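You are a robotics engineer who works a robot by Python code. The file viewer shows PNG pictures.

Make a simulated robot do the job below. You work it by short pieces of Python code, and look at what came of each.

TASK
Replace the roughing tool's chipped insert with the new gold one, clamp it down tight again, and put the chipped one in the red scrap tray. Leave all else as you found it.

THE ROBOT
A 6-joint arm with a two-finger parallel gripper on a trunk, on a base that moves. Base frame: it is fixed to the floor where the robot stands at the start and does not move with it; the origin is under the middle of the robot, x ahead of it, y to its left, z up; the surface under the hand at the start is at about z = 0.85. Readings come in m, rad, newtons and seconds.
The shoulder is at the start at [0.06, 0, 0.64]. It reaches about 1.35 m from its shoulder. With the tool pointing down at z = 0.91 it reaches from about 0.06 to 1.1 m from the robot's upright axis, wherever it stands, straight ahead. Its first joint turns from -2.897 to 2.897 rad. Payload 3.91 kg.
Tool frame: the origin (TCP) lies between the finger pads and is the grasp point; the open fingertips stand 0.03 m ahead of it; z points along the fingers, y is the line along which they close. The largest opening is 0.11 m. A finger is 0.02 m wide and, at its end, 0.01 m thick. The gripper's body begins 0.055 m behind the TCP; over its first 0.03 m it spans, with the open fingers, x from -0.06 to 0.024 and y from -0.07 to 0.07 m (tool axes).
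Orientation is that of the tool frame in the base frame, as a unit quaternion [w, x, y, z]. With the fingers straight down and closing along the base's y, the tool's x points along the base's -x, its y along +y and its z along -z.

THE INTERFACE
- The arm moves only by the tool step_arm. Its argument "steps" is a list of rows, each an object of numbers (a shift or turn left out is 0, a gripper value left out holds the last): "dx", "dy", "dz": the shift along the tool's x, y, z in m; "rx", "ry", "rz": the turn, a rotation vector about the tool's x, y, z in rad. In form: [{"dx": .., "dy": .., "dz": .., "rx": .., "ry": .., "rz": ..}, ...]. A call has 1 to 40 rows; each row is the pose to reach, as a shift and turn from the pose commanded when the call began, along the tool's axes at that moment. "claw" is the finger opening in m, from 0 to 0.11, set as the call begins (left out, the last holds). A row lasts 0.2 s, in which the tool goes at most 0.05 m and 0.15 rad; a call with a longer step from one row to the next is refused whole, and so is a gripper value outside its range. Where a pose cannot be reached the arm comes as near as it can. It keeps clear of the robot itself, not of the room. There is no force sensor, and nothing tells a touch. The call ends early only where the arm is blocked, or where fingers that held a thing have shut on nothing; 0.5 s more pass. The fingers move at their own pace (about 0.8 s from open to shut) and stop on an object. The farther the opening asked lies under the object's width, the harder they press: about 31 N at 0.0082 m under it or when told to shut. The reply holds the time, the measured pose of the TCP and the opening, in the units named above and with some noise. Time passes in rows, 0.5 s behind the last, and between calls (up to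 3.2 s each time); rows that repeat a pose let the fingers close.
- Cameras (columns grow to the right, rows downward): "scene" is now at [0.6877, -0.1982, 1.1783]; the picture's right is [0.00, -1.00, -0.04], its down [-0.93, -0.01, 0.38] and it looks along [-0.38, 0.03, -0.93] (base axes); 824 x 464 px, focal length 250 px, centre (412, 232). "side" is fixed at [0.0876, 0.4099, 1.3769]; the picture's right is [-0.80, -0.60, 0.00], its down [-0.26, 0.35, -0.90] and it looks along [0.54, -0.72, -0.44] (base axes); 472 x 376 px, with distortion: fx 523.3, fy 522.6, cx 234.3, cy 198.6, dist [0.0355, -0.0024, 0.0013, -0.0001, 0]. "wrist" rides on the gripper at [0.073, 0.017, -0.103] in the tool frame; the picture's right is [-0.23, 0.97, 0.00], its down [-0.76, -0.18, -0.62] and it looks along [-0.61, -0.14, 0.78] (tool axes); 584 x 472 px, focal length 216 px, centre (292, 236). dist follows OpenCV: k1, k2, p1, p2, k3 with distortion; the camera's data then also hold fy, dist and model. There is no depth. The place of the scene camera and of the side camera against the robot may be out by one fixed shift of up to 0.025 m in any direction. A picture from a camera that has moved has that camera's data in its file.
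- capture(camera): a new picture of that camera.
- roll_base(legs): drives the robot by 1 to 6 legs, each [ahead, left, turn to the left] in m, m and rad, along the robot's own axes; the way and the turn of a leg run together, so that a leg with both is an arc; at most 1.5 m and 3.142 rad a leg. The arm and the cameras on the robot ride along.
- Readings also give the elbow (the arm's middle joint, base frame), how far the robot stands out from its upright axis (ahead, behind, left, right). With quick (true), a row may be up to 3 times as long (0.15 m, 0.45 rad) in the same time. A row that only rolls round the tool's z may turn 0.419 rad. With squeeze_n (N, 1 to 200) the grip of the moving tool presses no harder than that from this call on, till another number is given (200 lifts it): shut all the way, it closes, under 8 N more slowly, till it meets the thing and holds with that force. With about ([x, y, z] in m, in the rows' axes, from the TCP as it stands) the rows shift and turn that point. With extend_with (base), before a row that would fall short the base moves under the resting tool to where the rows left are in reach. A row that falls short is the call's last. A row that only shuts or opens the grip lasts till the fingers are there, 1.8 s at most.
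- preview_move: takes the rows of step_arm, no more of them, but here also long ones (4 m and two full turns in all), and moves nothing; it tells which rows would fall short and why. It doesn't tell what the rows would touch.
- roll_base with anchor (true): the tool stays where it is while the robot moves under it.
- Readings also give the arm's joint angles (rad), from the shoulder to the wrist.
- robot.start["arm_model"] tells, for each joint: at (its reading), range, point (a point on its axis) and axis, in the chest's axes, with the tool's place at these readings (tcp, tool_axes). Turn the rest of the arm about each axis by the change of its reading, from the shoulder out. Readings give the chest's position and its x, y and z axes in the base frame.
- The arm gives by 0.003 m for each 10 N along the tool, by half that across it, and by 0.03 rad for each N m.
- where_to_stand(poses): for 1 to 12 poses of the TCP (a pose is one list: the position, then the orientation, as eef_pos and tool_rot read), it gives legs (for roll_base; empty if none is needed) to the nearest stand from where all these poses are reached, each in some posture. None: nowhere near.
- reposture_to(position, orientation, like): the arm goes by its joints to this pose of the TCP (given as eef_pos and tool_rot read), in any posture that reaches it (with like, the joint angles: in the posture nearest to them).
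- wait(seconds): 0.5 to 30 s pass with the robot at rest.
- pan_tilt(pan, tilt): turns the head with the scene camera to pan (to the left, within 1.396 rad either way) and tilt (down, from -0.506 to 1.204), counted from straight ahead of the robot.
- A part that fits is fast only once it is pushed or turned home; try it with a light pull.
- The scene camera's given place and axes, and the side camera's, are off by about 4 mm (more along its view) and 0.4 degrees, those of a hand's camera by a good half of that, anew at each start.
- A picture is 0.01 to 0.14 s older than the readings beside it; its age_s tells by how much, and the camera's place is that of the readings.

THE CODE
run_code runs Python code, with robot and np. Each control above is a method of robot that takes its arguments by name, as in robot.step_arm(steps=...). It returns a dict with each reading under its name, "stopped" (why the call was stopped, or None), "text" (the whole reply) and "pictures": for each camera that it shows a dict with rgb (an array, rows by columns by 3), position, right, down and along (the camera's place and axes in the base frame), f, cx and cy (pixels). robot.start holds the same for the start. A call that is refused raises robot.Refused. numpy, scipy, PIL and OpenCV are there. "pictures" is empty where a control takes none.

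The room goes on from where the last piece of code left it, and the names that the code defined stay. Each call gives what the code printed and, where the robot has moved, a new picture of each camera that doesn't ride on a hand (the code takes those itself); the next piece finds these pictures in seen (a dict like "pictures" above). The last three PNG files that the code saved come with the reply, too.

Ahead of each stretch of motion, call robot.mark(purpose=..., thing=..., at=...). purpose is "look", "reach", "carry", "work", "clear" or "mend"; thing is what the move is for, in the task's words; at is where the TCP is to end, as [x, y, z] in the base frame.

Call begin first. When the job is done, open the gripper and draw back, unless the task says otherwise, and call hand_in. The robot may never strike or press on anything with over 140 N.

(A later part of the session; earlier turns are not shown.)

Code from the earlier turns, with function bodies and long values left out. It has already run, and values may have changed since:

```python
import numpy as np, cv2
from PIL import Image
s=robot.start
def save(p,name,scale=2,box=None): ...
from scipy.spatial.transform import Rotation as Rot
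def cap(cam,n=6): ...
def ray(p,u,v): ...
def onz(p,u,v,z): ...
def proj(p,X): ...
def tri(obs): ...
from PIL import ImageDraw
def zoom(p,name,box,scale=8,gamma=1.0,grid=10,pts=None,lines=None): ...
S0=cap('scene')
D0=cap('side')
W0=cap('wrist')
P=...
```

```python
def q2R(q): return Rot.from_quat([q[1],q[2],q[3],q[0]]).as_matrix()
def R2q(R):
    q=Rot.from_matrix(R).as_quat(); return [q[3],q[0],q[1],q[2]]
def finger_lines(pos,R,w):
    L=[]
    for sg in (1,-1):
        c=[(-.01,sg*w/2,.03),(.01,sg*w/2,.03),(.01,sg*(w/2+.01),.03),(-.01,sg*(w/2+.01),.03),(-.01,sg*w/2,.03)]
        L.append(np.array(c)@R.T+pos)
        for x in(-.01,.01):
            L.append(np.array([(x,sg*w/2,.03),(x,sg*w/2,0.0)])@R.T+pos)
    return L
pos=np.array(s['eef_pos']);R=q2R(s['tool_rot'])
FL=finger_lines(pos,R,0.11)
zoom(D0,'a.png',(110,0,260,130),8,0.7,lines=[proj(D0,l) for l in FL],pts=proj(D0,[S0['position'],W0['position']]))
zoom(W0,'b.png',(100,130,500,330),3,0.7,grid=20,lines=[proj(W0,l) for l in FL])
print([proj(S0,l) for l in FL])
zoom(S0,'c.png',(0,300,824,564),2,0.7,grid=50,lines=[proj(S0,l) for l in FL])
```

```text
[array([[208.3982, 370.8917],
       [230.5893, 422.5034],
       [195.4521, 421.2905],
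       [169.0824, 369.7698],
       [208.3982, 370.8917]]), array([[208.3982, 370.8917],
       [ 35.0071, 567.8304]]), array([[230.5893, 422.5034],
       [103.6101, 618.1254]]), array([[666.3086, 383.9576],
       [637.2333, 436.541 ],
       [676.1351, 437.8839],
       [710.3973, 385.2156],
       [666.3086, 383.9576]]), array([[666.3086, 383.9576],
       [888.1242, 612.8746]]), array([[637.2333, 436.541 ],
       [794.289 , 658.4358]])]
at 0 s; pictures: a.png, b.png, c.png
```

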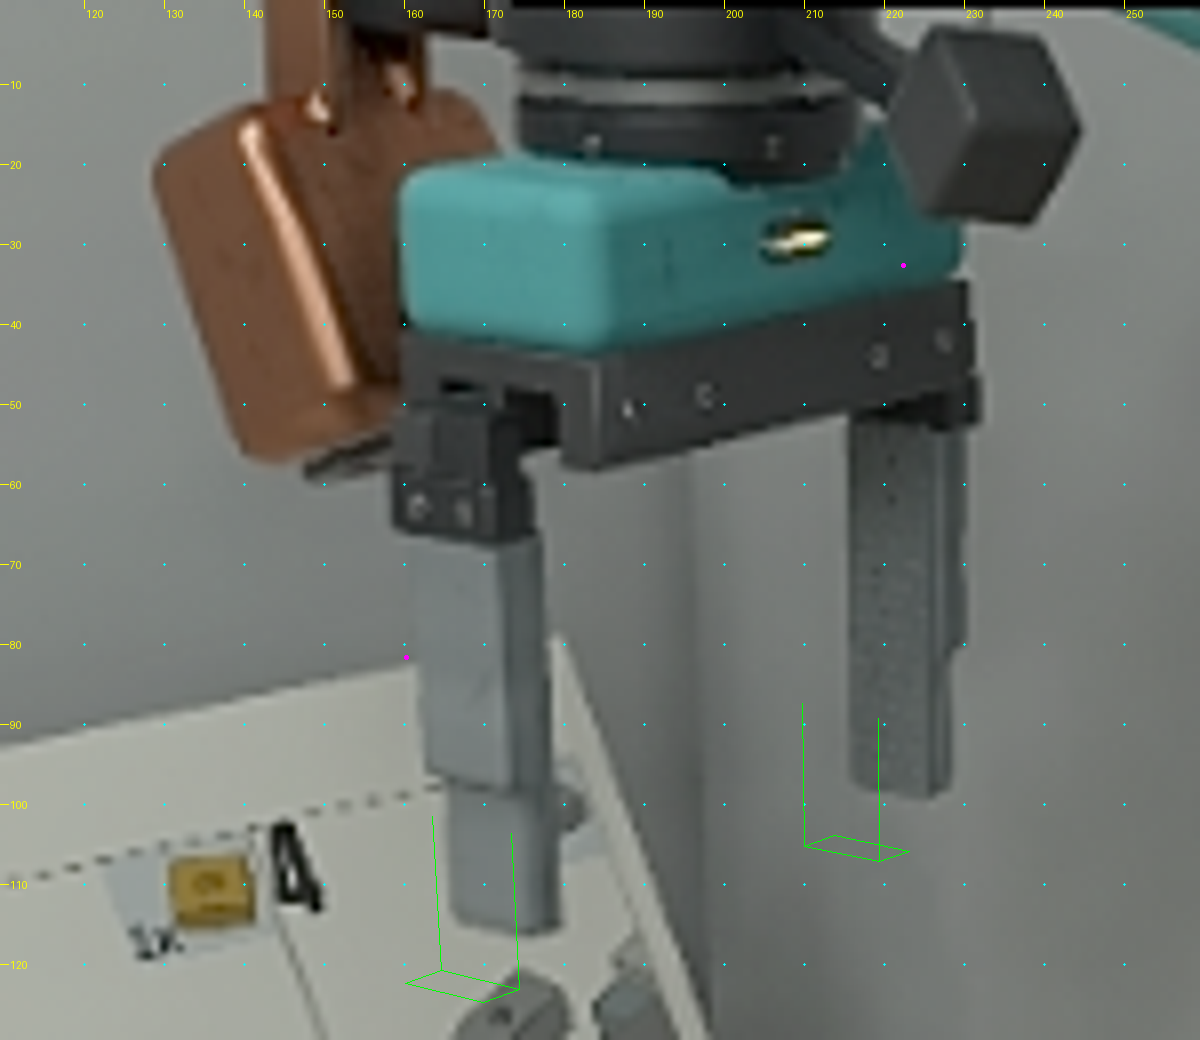

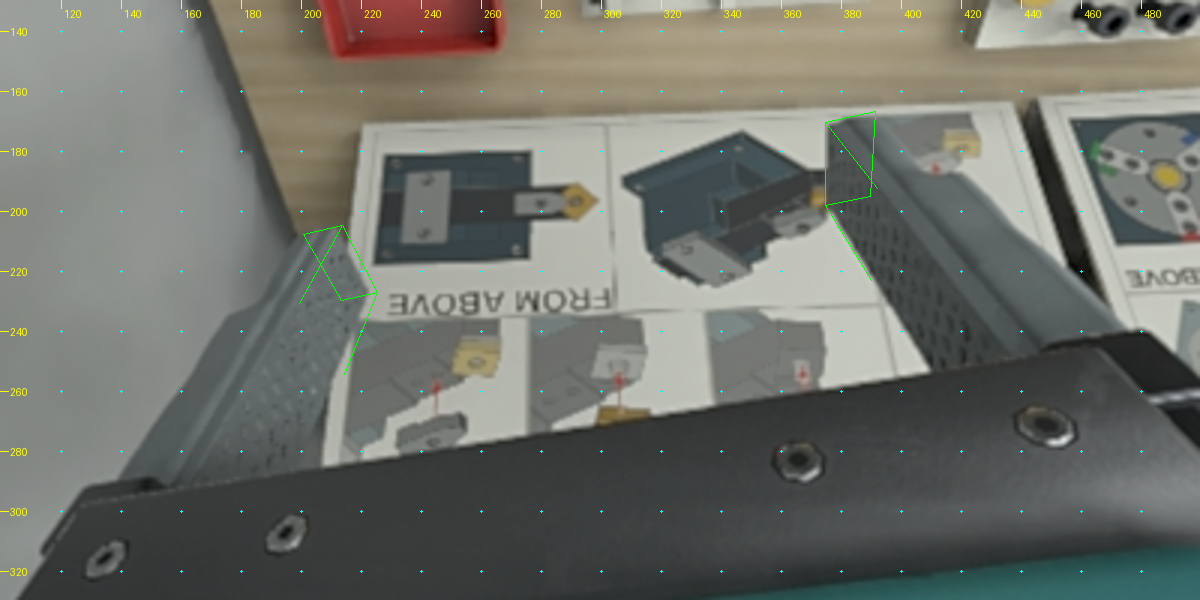

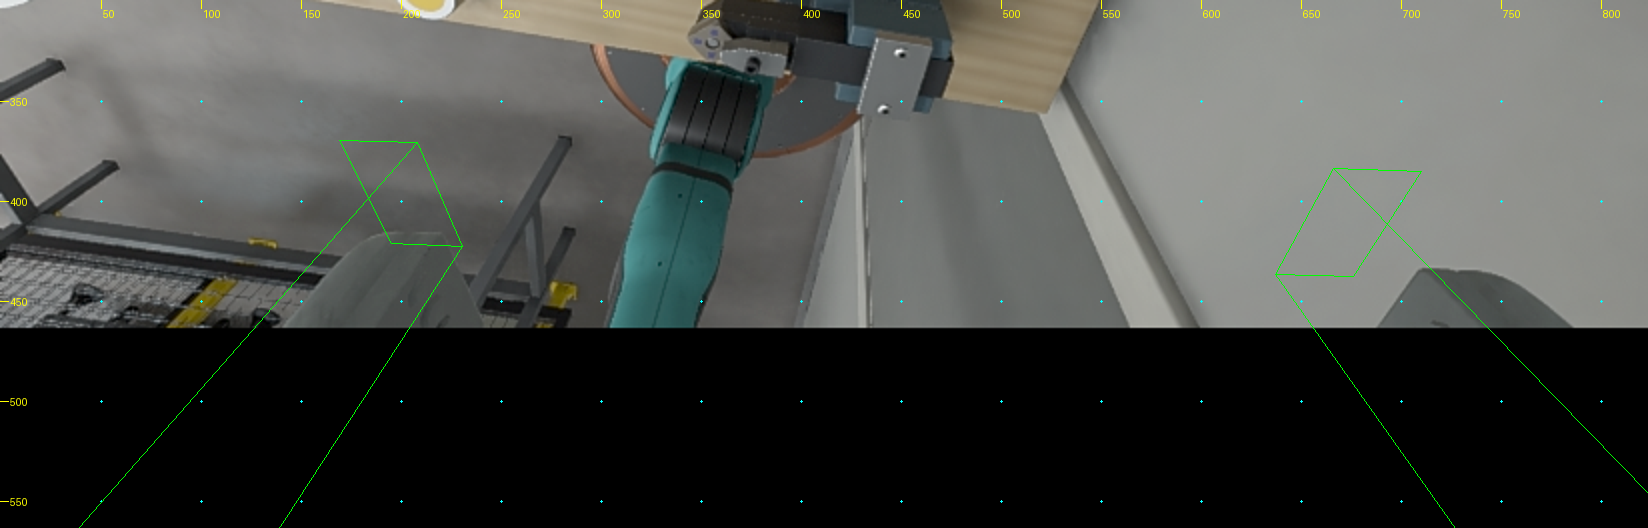

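```python
for cam in ['wrist','scene']:
    prev=None
    for i in range(3):
        r=robot.capture(camera=cam);p=r['pictures'][cam]
        print(cam,[repr(float(x)) for x in p['position']],p['right'],p['along'],r['taken'], None if prev is None else np.std(p['rgb'].astype(float)-prev))
        prev=p['rgb'].astype(float)
AM=s['arm_model']
chestP=np.array(s['chest position']);chestR=np.array(s['chest axes']).T
def fk(q,all=False):
    R=np.eye(3);t=np.zeros(3);pts=[]
    for i in range(7):
        a=np.array(AM['axis'][i]);p=np.array(AM['point'][i])
        pts.append(chestR@(R@p+t)+chestP)
        if np.linalg.norm(a)<.5: continue
        Ri=Rot.from_rotvec(a/np.linalg.norm(a)*(q[i]-AM['at'][i])).as_matrix()
        t=t+R@(p-Ri@p);R=R@Ri
    P=chestR@(R@np.array(AM['tcp'])+t)+chestP;Rt=chestR@R@np.array(AM['tool_axes']).T
    return (P,Rt,pts) if all else (P,Rt)
print(fk(s['joint angles']))
from scipy.optimize import least_squares
def ik(P,R,q0):
    idx=[0,1,3,4,5,6]
    def f(x):
        q=np.zeros(7);q[idx]=x;p,r=fk(q)
        return np.r_[p-P,0.3*Rot.from_matrix(r@R.T).as_rotvec()]
    o=least_squares(f,np.array(q0)[idx]);q=np.zeros(7);q[idx]=o.x
    rg=np.array(AM['range']);m=np.min(np.minimum(q-rg[:,0],rg[:,1]-q)[idx])
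    return q,m,np.linalg.norm(o.fun)
print([m for m in dir(robot) if not m.startswith('_')])
import time
```

```text
wrist ['0.5499', '-0.1855', '1.2679'] [0.2273 0.9738 0.0018] [ 0.6064 -0.1402 -0.7827]  None
wrist ['0.5499', '-0.1855', '1.2679'] [0.2273 0.9738 0.0018] [ 0.6064 -0.1402 -0.7827]  3.3931093049490104
wrist ['0.5499', '-0.1855', '1.2679'] [0.2273 0.9738 0.0018] [ 0.6064 -0.1402 -0.7827]  2.991193041229787
scene ['0.6877', '-0.1982', '1.1783'] [ 0.0002 -0.9994 -0.035 ] [-0.3777  0.0324 -0.9254]  None
scene ['0.6877', '-0.1982', '1.1783'] [ 0.0002 -0.9994 -0.035 ] [-0.3777  0.0324 -0.9254]  1.1017846635457023
scene ['0.6877', '-0.1982', '1.1783'] [ 0.0002 -0.9994 -0.035 ] [-0.3777  0.0324 -0.9254]  1.1033299006349695
(array([ 0.6198, -0.2017,  1.167 ]), array([[-1.    , -0.0004,  0.0023],
       [-0.0004,  1.    ,  0.0012],
       [-0.0023,  0.0012, -1.    ]]))
['Refused', 'start']
at 0 s; pictures: none, as the robot has not moved
```

```python
from scipy.spatial.transform import Slerp
class St: pass
C=St(); C.P=np.array(s['eef_pos']); C.R=q2R(s['tool_rot']); C.last=s; C.q=np.array(s['joint angles'])
LOG=[]
def Rz(a): return Rot.from_euler('z',a,degrees=True).as_matrix()
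def Rx(a): return Rot.from_euler('x',a,degrees=True).as_matrix()
def Ry(a): return Rot.from_euler('y',a,degrees=True).as_matrix()
RDOWN=np.diag([-1.,1,-1])
def Rt(yaw,rx=0,ry=0): return Rz(yaw)@RDOWN@Rx(rx)@Ry(ry)
def rows_of(poses):
    rows=[]
    for P,R in poses:
        d=C.R.T@(P-C.P); r=Rot.from_matrix(C.R.T@R).as_rotvec()
        rows.append(dict(zip(['dx','dy','dz','rx','ry','rz'],[float(x) for x in np.r_[d,r]])))
    return rows
def path(wps,vl=0.035,va=0.14,ease=True,blend=0.25):
    # smooth path through waypoints, corners rounded a little
    W=[(C.P,C.R)]+[(np.array(p,float),R) for p,R in wps]
    L=[max(np.linalg.norm(b[0]-a[0])/vl,Rot.from_matrix(a[1].T@b[1]).magnitude()/va,1e-3) for a,b in zip(W[:-1],W[1:])]
    T=np.r_[0,np.cumsum(L)]; sl=Slerp(T,Rot.from_matrix([w[1] for w in W])); PP=np.array([w[0] for w in W])
    lin=lambda t:np.array([np.interp(t,T,PP[:,i]) for i in range(3)])
    def pos(t):
        for k in range(1,len(W)-1):
            b=blend*min(L[k-1],L[k])
            if b>0 and abs(t-T[k])<b:
                u=(t-T[k]+b)/(2*b); return (1-u)**2*lin(T[k]-b)+2*u*(1-u)*PP[k]+u*u*lin(T[k]+b)
        return lin(t)
    n=max(1,int(np.ceil(T[-1]-1e-9)))
    w=np.r_[0.5,np.ones(n-1),0.5] if ease and n>1 else np.ones(n)
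    ts=np.minimum(np.cumsum(w)/w.sum()*T[-1],T[-1])
    return [(pos(t),sl(t).as_matrix()) for t in ts]
def run(poses,claw=None,show=True,**kw):
    a=dict(steps=rows_of(poses),**kw)
    if claw is not None:a['claw']=claw
    r=robot.step_arm(**a)
    C.P,C.R=poses[-1][0].copy(),poses[-1][1].copy(); C.last=r; C.q=np.array(r['joint angles'])
    mp=np.array(r['eef_pos']);mR=q2R(r['tool_rot'])
    LOG.append((C.P,C.R,mp,mR,r['width'],C.q))
    if show: print('t',r['time_s'],'pos',mp,'err mm',np.round((mp-C.P)*1e3,2),'rot err deg',np.round(np.degrees(Rot.from_matrix(mR@C.R.T).as_rotvec()),2),'w',r['width'],'q',C.q)
    if r['stopped']: print('STOPPED',r['stopped'],r['text'])
    return r
VIEWS={}
def look(name,cams=('scene','wrist','side'),n=6):
    for c in cams:
        p=cap(c,n); p['cam']=c; p['tcp']=np.array(C.last['eef_pos']); p['R']=q2R(C.last['tool_rot']); p['cP']=C.P.copy(); p['cR']=C.R.copy(); p['w']=C.last['width']; p['stop']=name; p['head']=C.last['head pan, tilt']; p['q']=C.q.copy()
        VIEWS[{'scene':'S','wrist':'W','side':'D'}[c]+name]=p
look('0')
YB=-9.5
ex=Rz(YB)[:,0];ey=Rz(YB)[:,1];ez=np.array([0,0,1.])
tgt=np.array([0.575,-0.14,1.02]);R1=Rt(YB-90,-12)
print(R1, ik(tgt,R1,C.q))
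robot.mark(purpose='reach',thing='hex key',at=tgt.tolist())
r=run(path([(tgt,R1)]),claw=0.03)
print(r['text'])
look('1')
for k in ['S0','S1','W0','W1']:
    p=VIEWS[k];print(k,p['R'].T@(p['position']-p['tcp']),p['R'].T@p['along'],p['R'].T@p['right'])
save(VIEWS['S1'],'a.png',2);save(VIEWS['W1'],'b.png',2);save(VIEWS['D1'],'c.png',3)
```

```text
[[ 0.165   0.9647  0.2051]
 [ 0.9863 -0.1614 -0.0343]
 [ 0.      0.2079 -0.9781]] (array([ 0.2732, -0.1753,  0.    ,  1.8502,  0.0235,  1.2587,  1.4585]), np.float64(0.7154229677333612), np.float64(3.226908194697389e-10))
t 4.0 pos [ 0.574  -0.1423  1.0215] err mm [-1.  -2.3  1.5] rot err deg [-0.22  0.04 -0.07] w 0.0297 q [ 0.276 -0.18   0.     1.85   0.019  1.262  1.457]
time_s: 4.0
eef_pos: [0.574, -0.1423, 1.0215]
tool_rot: [0.081, 0.759, 0.642, 0.066]
width: 0.0297
joint angles: [0.276, -0.18, 0.0, 1.85, 0.019, 1.262, 1.457]
elbow: [0.0023, 0.019, 1.2314]
joints allow a turn about the tool's z of: [1.396, -4.363]
robot x, y, heading: [-0.0018, 0.0008, 0.0]
stands out: [0.621, 0.305, 0.305, 0.305]
chest position: [0.0629, 0.0003, 0.639]
chest axes: [[1.0, 0.0, -0.0021], [0.0, 1.0, 0.0003], [0.0021, -0.0003, 1.0]]
head pan, tilt: [0.035, 0.387]
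S0 [-0.0651  0.0034 -0.0126] [0.3777 0.0287 0.9255] [-0.0002 -0.9995  0.031 ]
S1 [-0.0635  0.004  -0.0126] [0.377  0.031  0.9257] [-0.0001 -0.9995  0.0336]
W0 [ 0.0727  0.0164 -0.1021] [-0.6064 -0.1433  0.7821] [-0.2273  0.9738  0.0021]
W1 [ 0.0735  0.0169 -0.1022] [-0.6073 -0.1434  0.7815] [-0.2283  0.9736  0.0013]
at 4 s; pictures: scene, side, a.png, b.png, c.png
```

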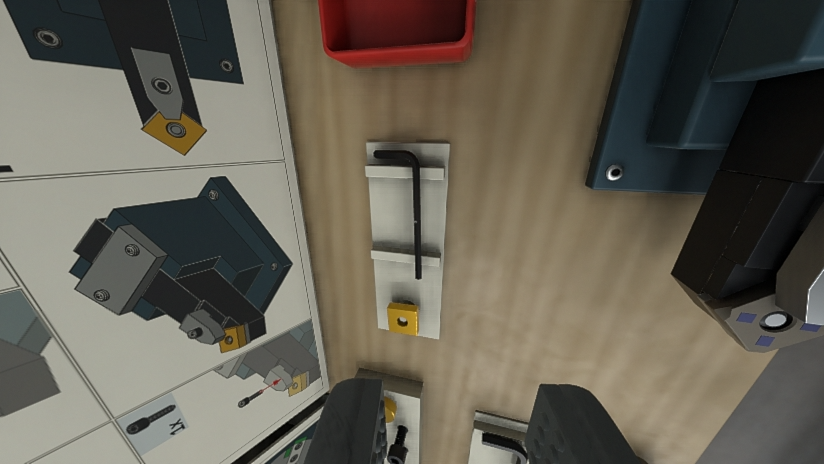

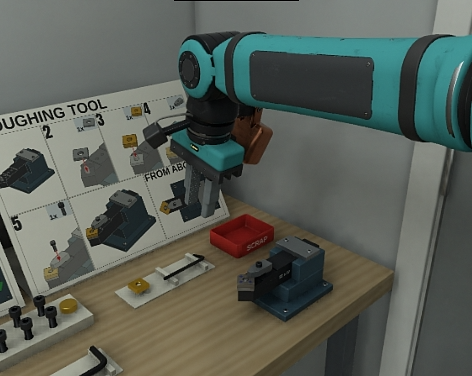

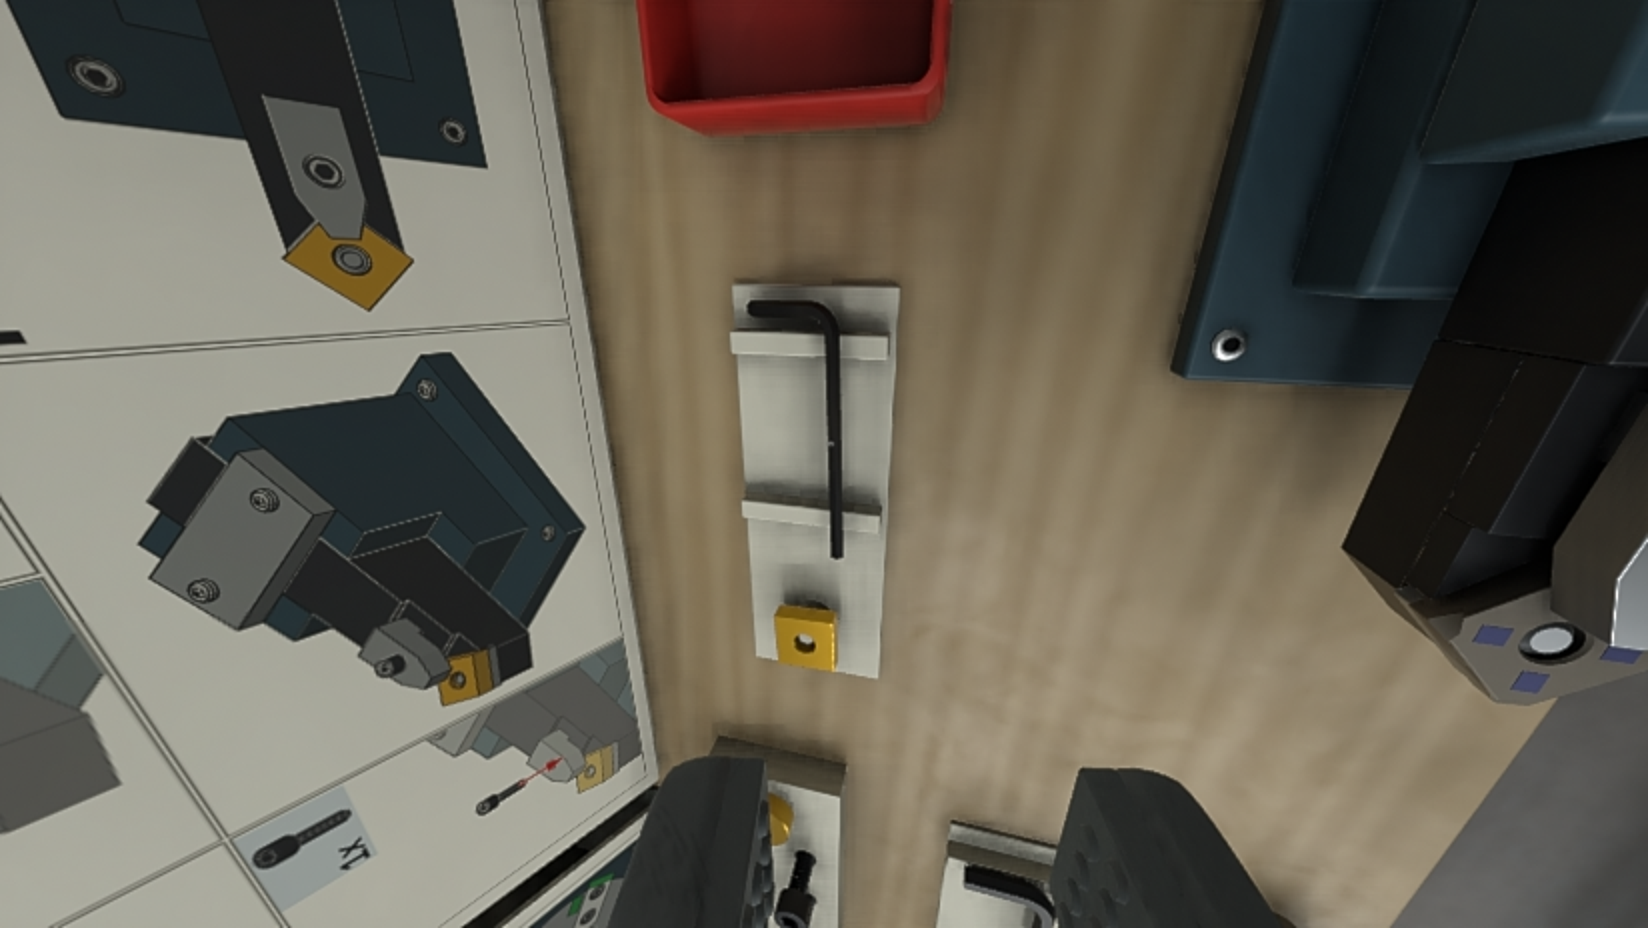

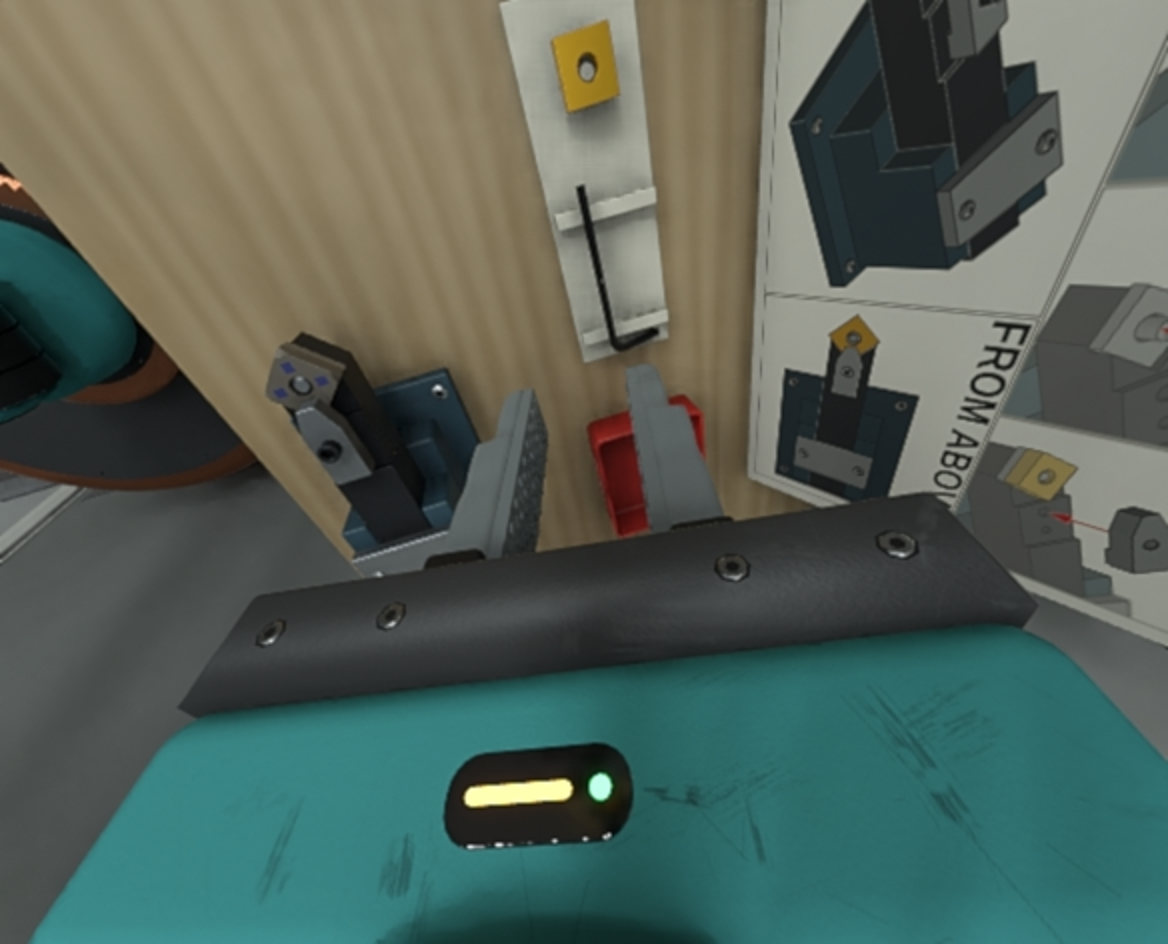

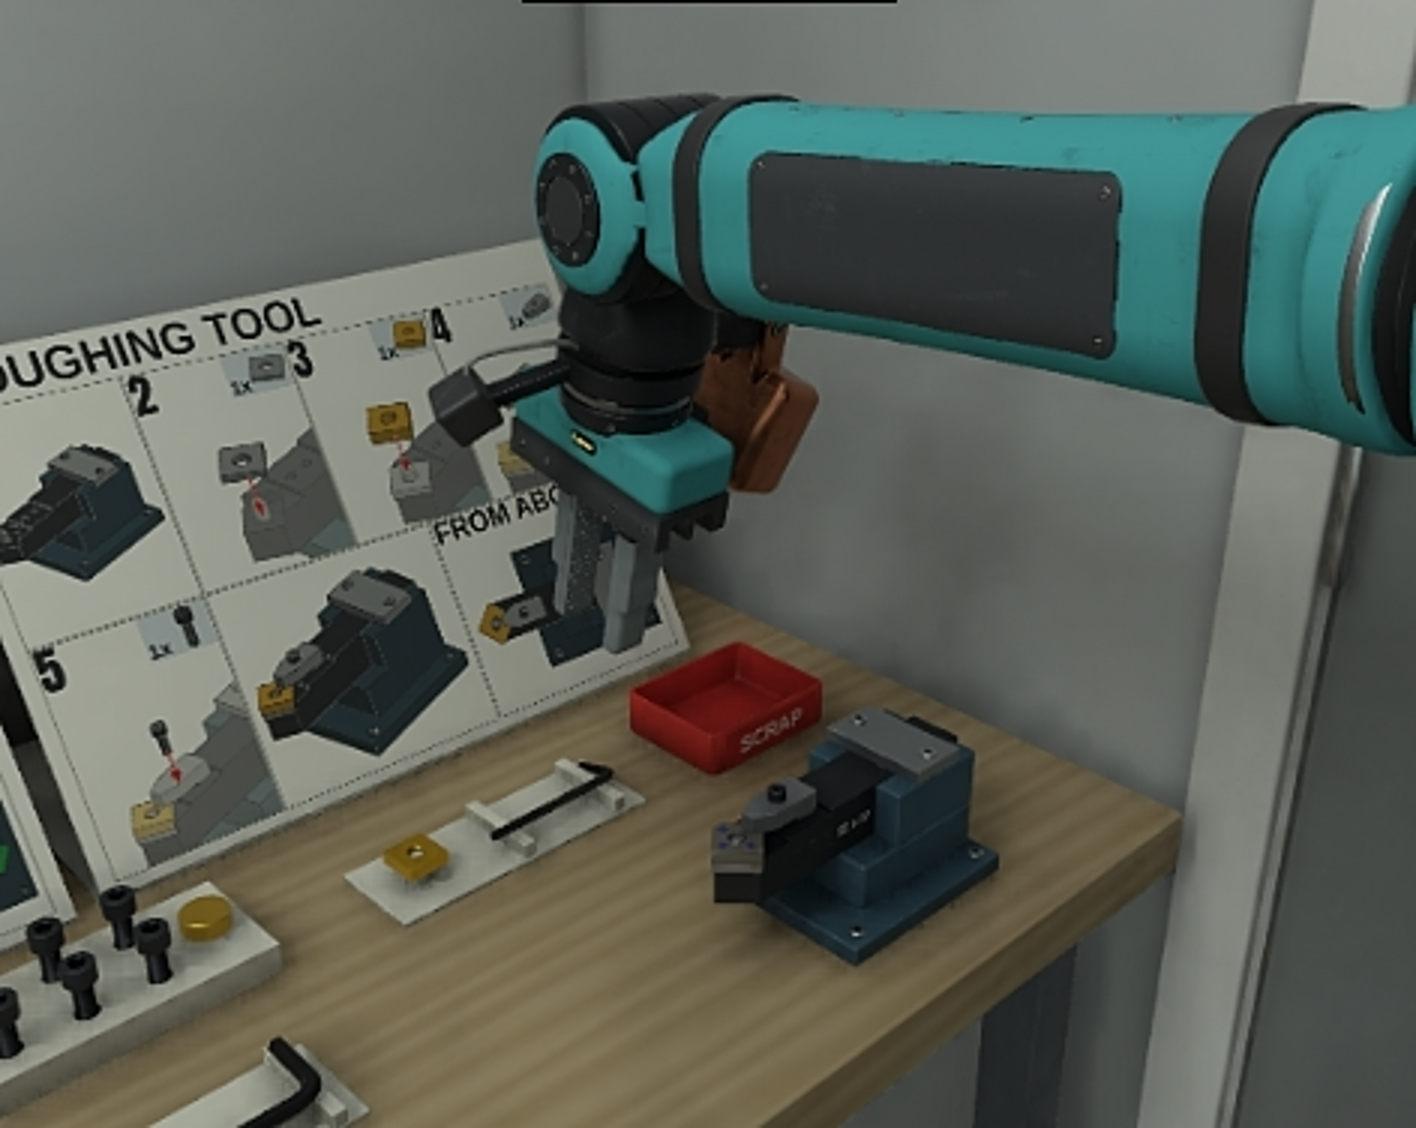

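```python
V=VIEWS
zoom(V['S1'],'a.png',(355,130,465,345),6,0.55)
zoom(V['W1'],'b.png',(125,155,250,295),9,0.6)
zoom(V['W1'],'c.png',(240,0,350,190),7,0.7)
```

```text
at 4 s; pictures: a.png, b.png, c.png
```

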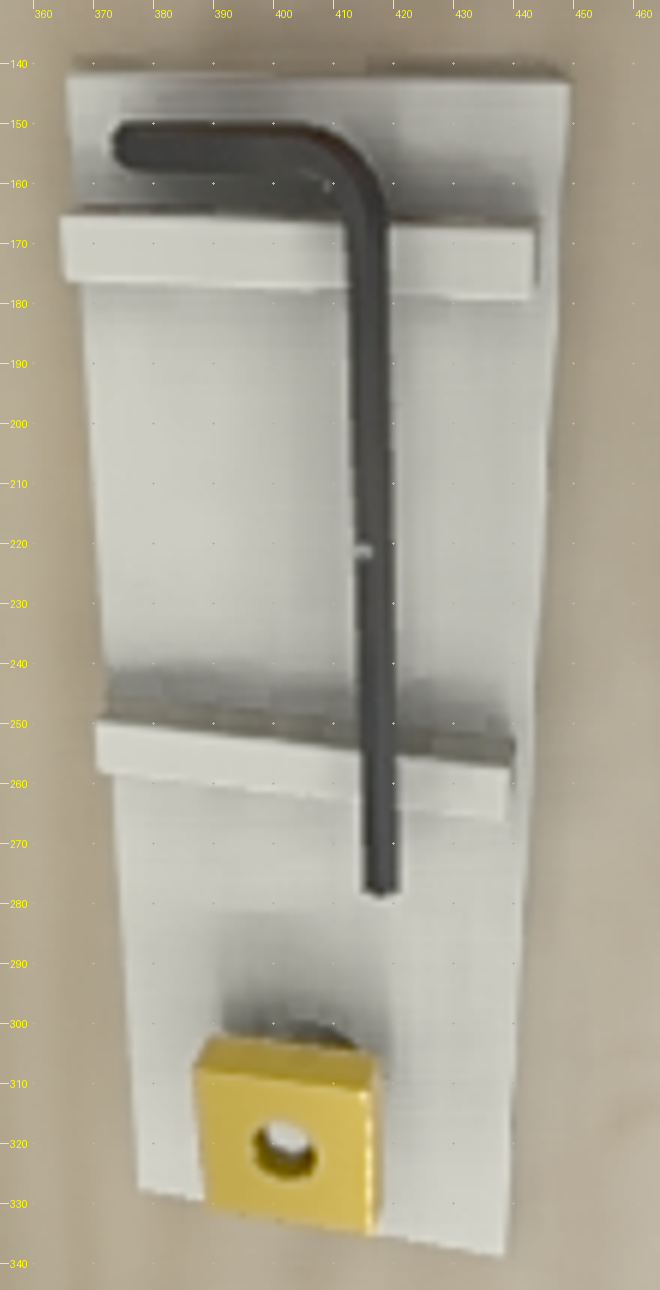

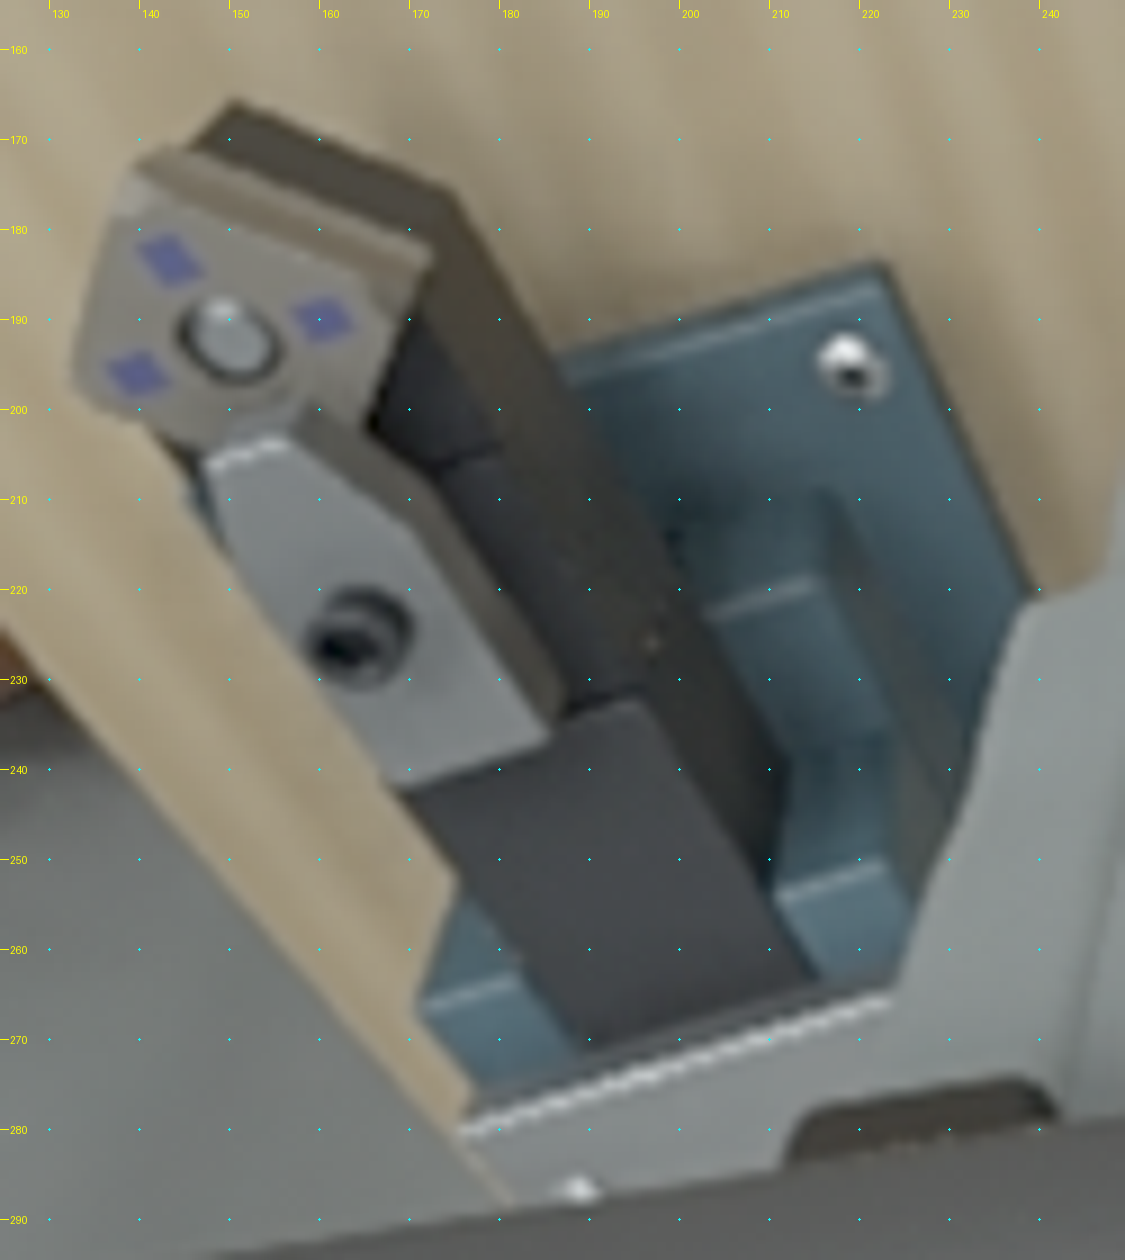

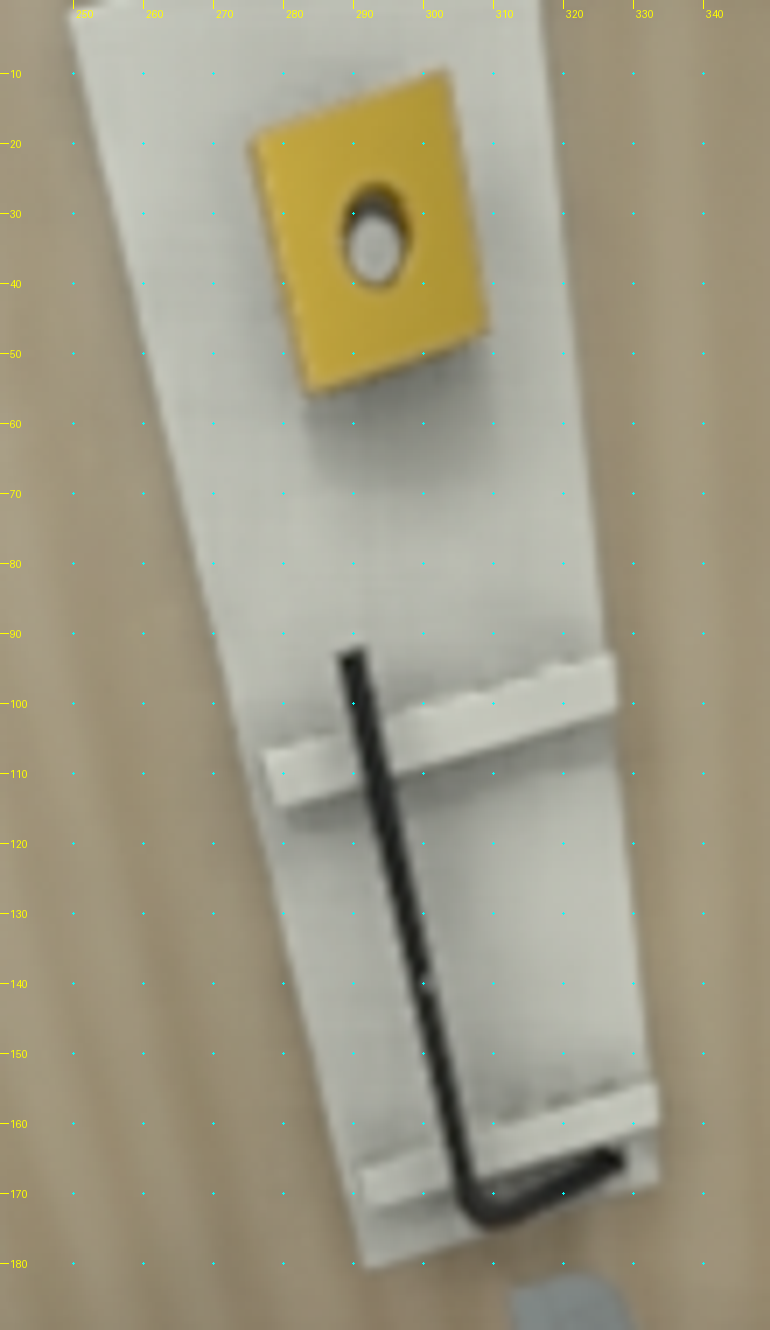

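```python
zoom(V['S1'],'a.png',(100,280,340,464),6,0.9,grid=0)
zoom(V['S1'],'b.png',(580,150,824,365),6,0.6)
zoom(V['W1'],'c.png',(380,120,584,300),7,0.9,grid=0)
```

```text
at 4 s; pictures: a.png, b.png, c.png
```

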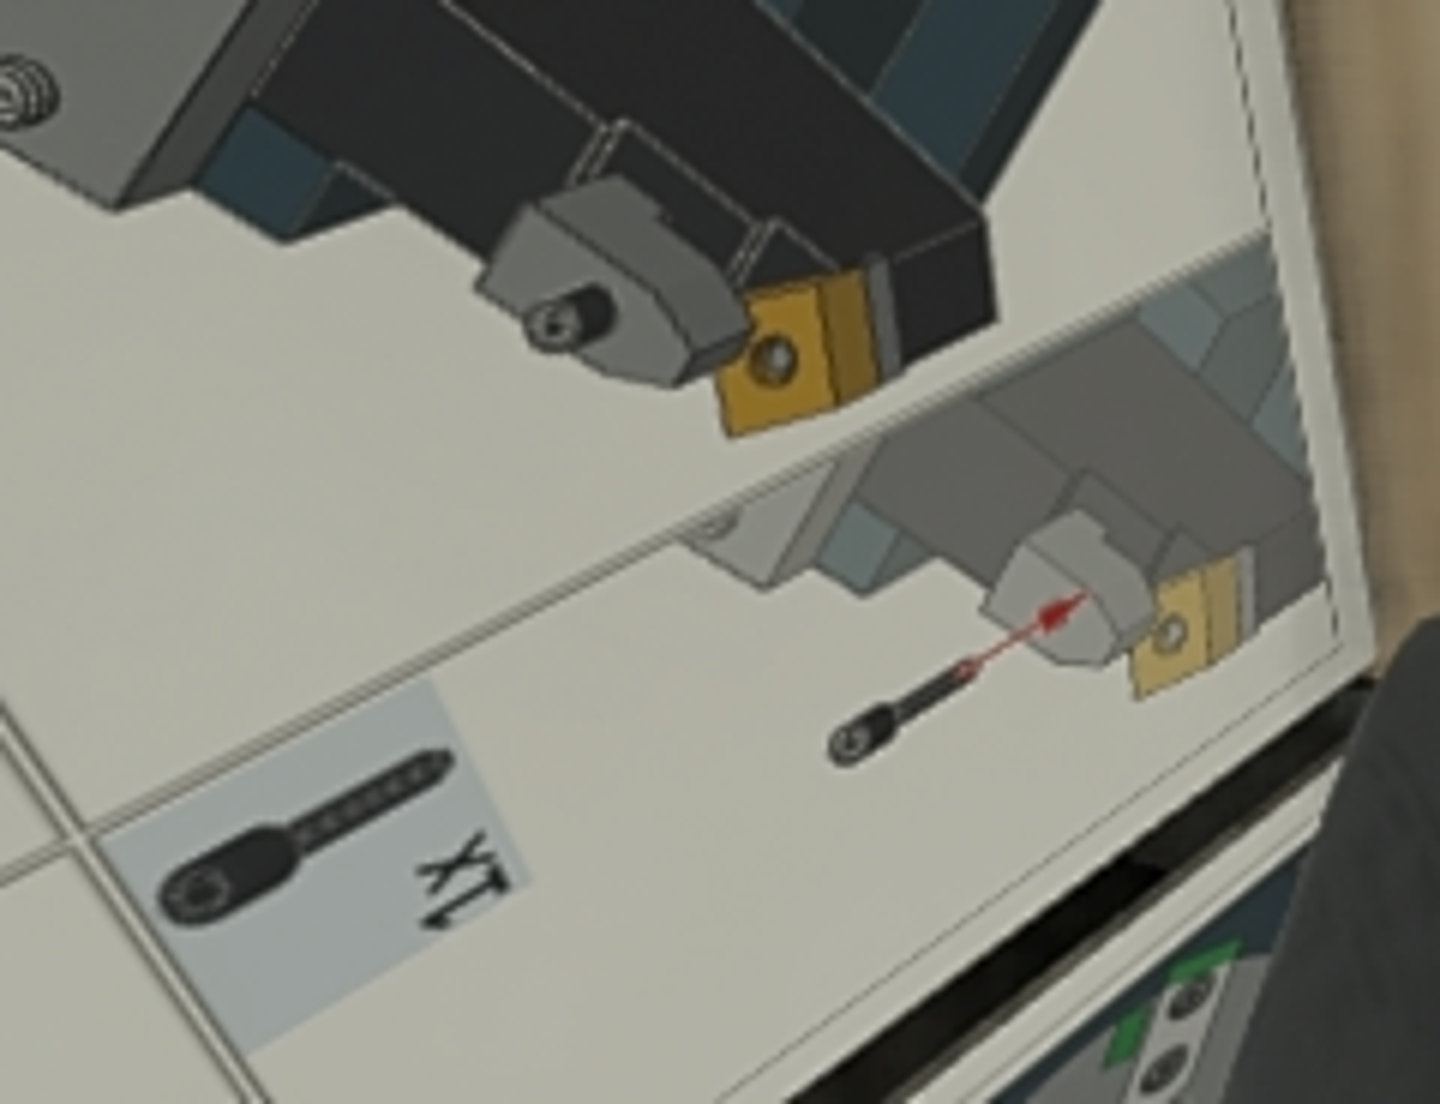

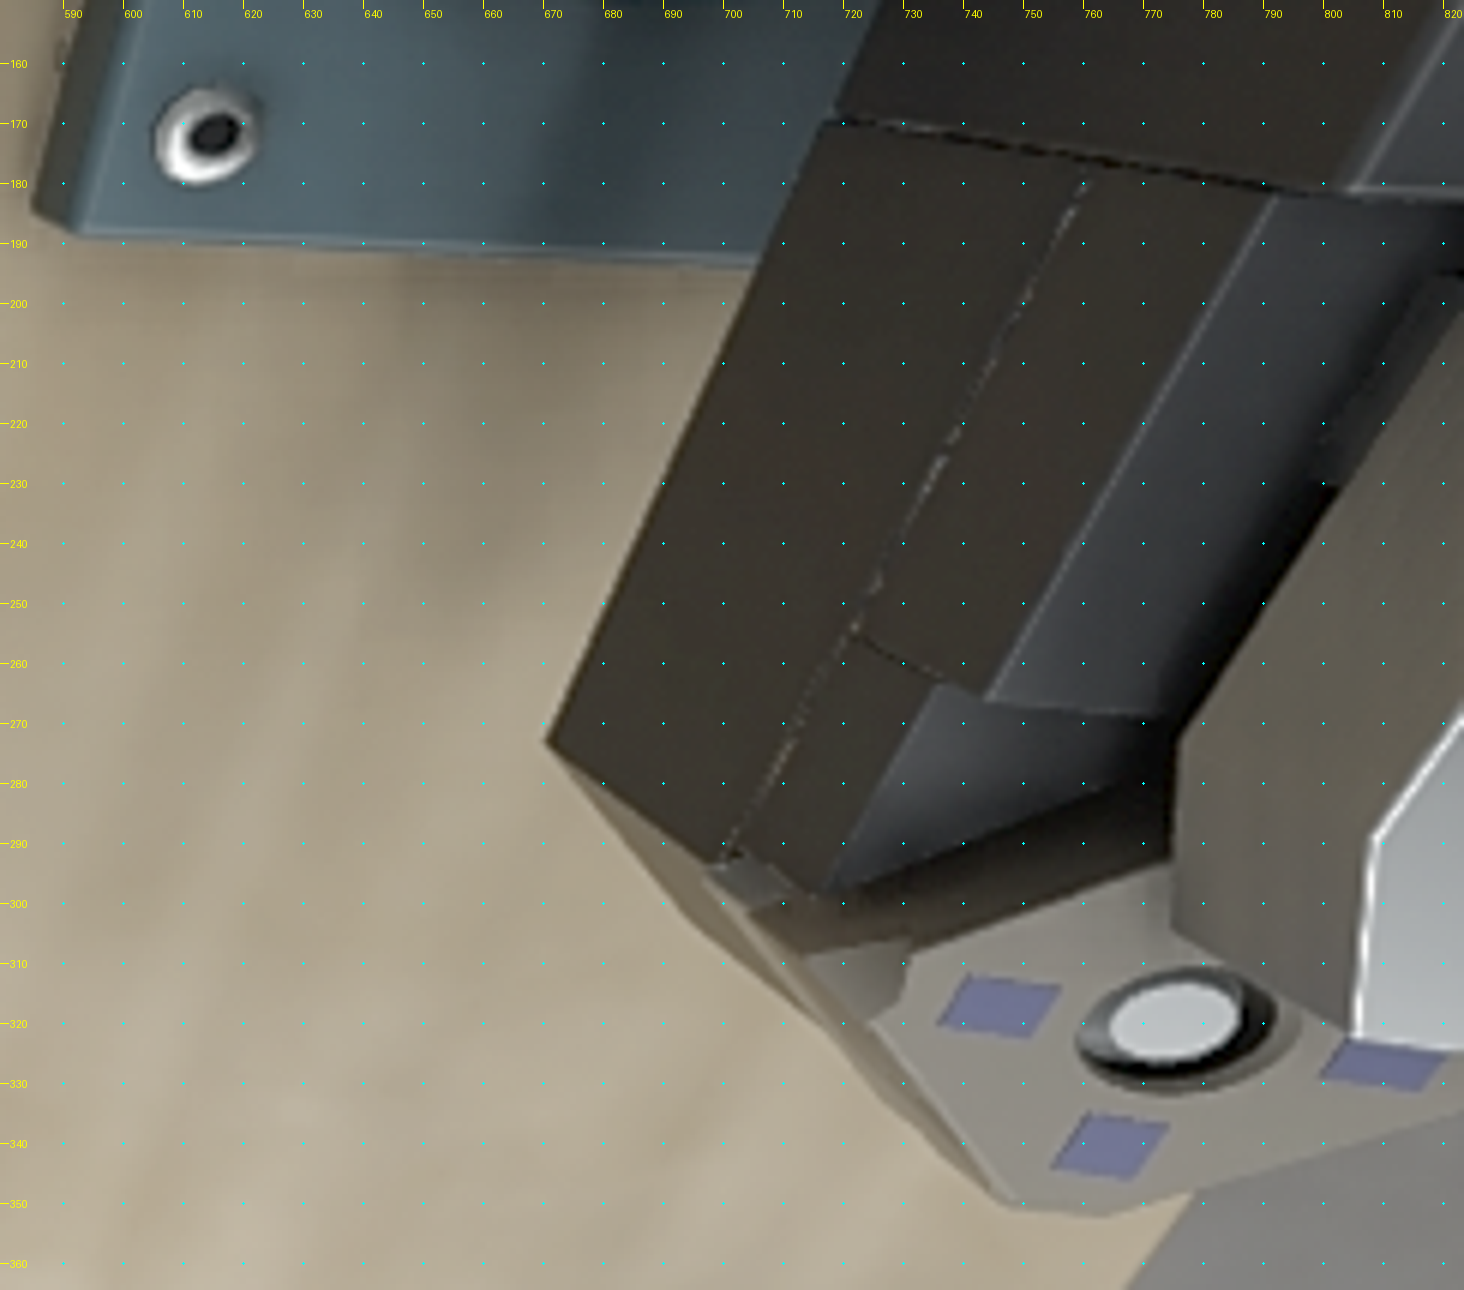

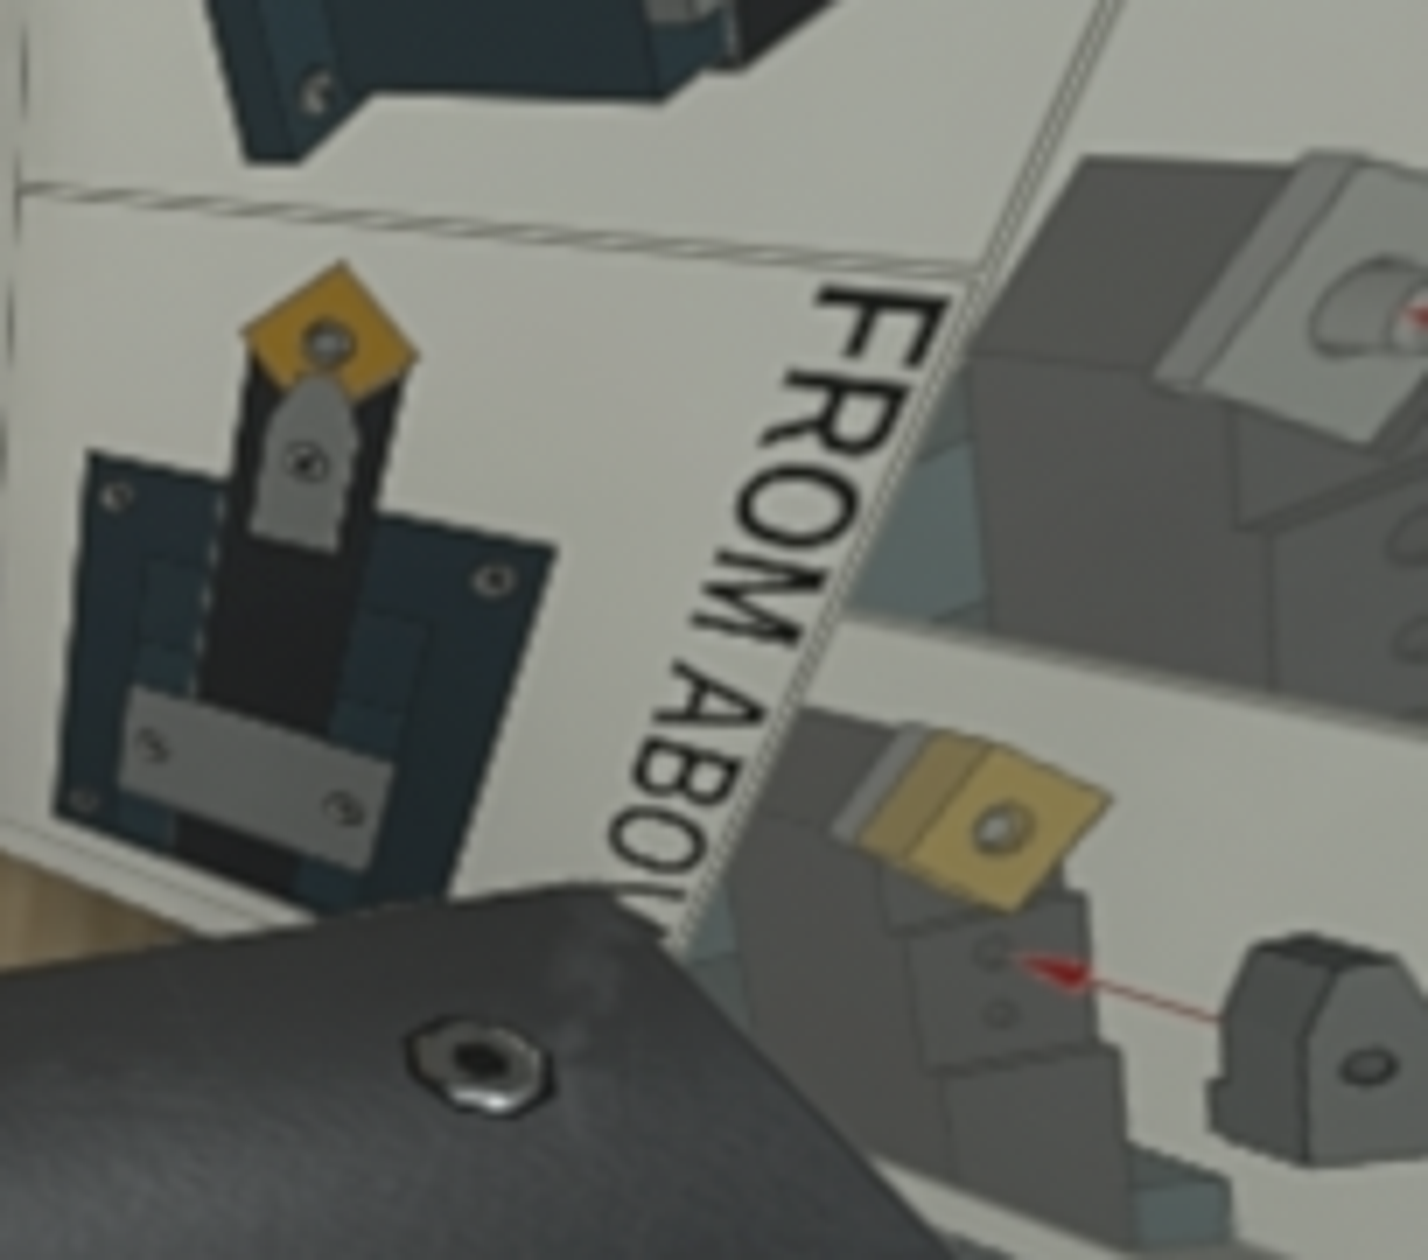

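```python
def multi(items,name,cols=2):
    ims=[]
    for it in items:
        p,box,sc=it[:3];kw=it[3] if len(it)>3 else {}
        zoom(p,'/tmp/_z.bmp',box,sc,**kw);ims.append(Image.open('/tmp/_z.bmp').copy())
    w=max(i.width for i in ims);h=max(i.height for i in ims);rows=-(-len(ims)//cols)
    o=Image.new('RGB',(w*cols+4*(cols-1),h*rows+4*(rows-1)))
    for k,i in enumerate(ims):o.paste(i,((k%cols)*(w+4),(k//cols)*(h+4)))
    o.save(name)
g=dict(gamma=0.6)
multi([(V['S0'],(160,404,250,464),8,g),(V['S0'],(680,404,770,464),8,g),(V['S1'],(315,365,405,425),8,g),(V['S1'],(515,365,605,425),8,g)],'a.png')
multi([(V['W0'],(180,190,250,245),10,g),(V['W0'],(350,155,420,210),10,g),(V['W1'],(230,180,300,235),10,g),(V['W1'],(290,170,360,225),10,g)],'b.png')
```

```text
at 4 s; pictures: a.png, b.png
```

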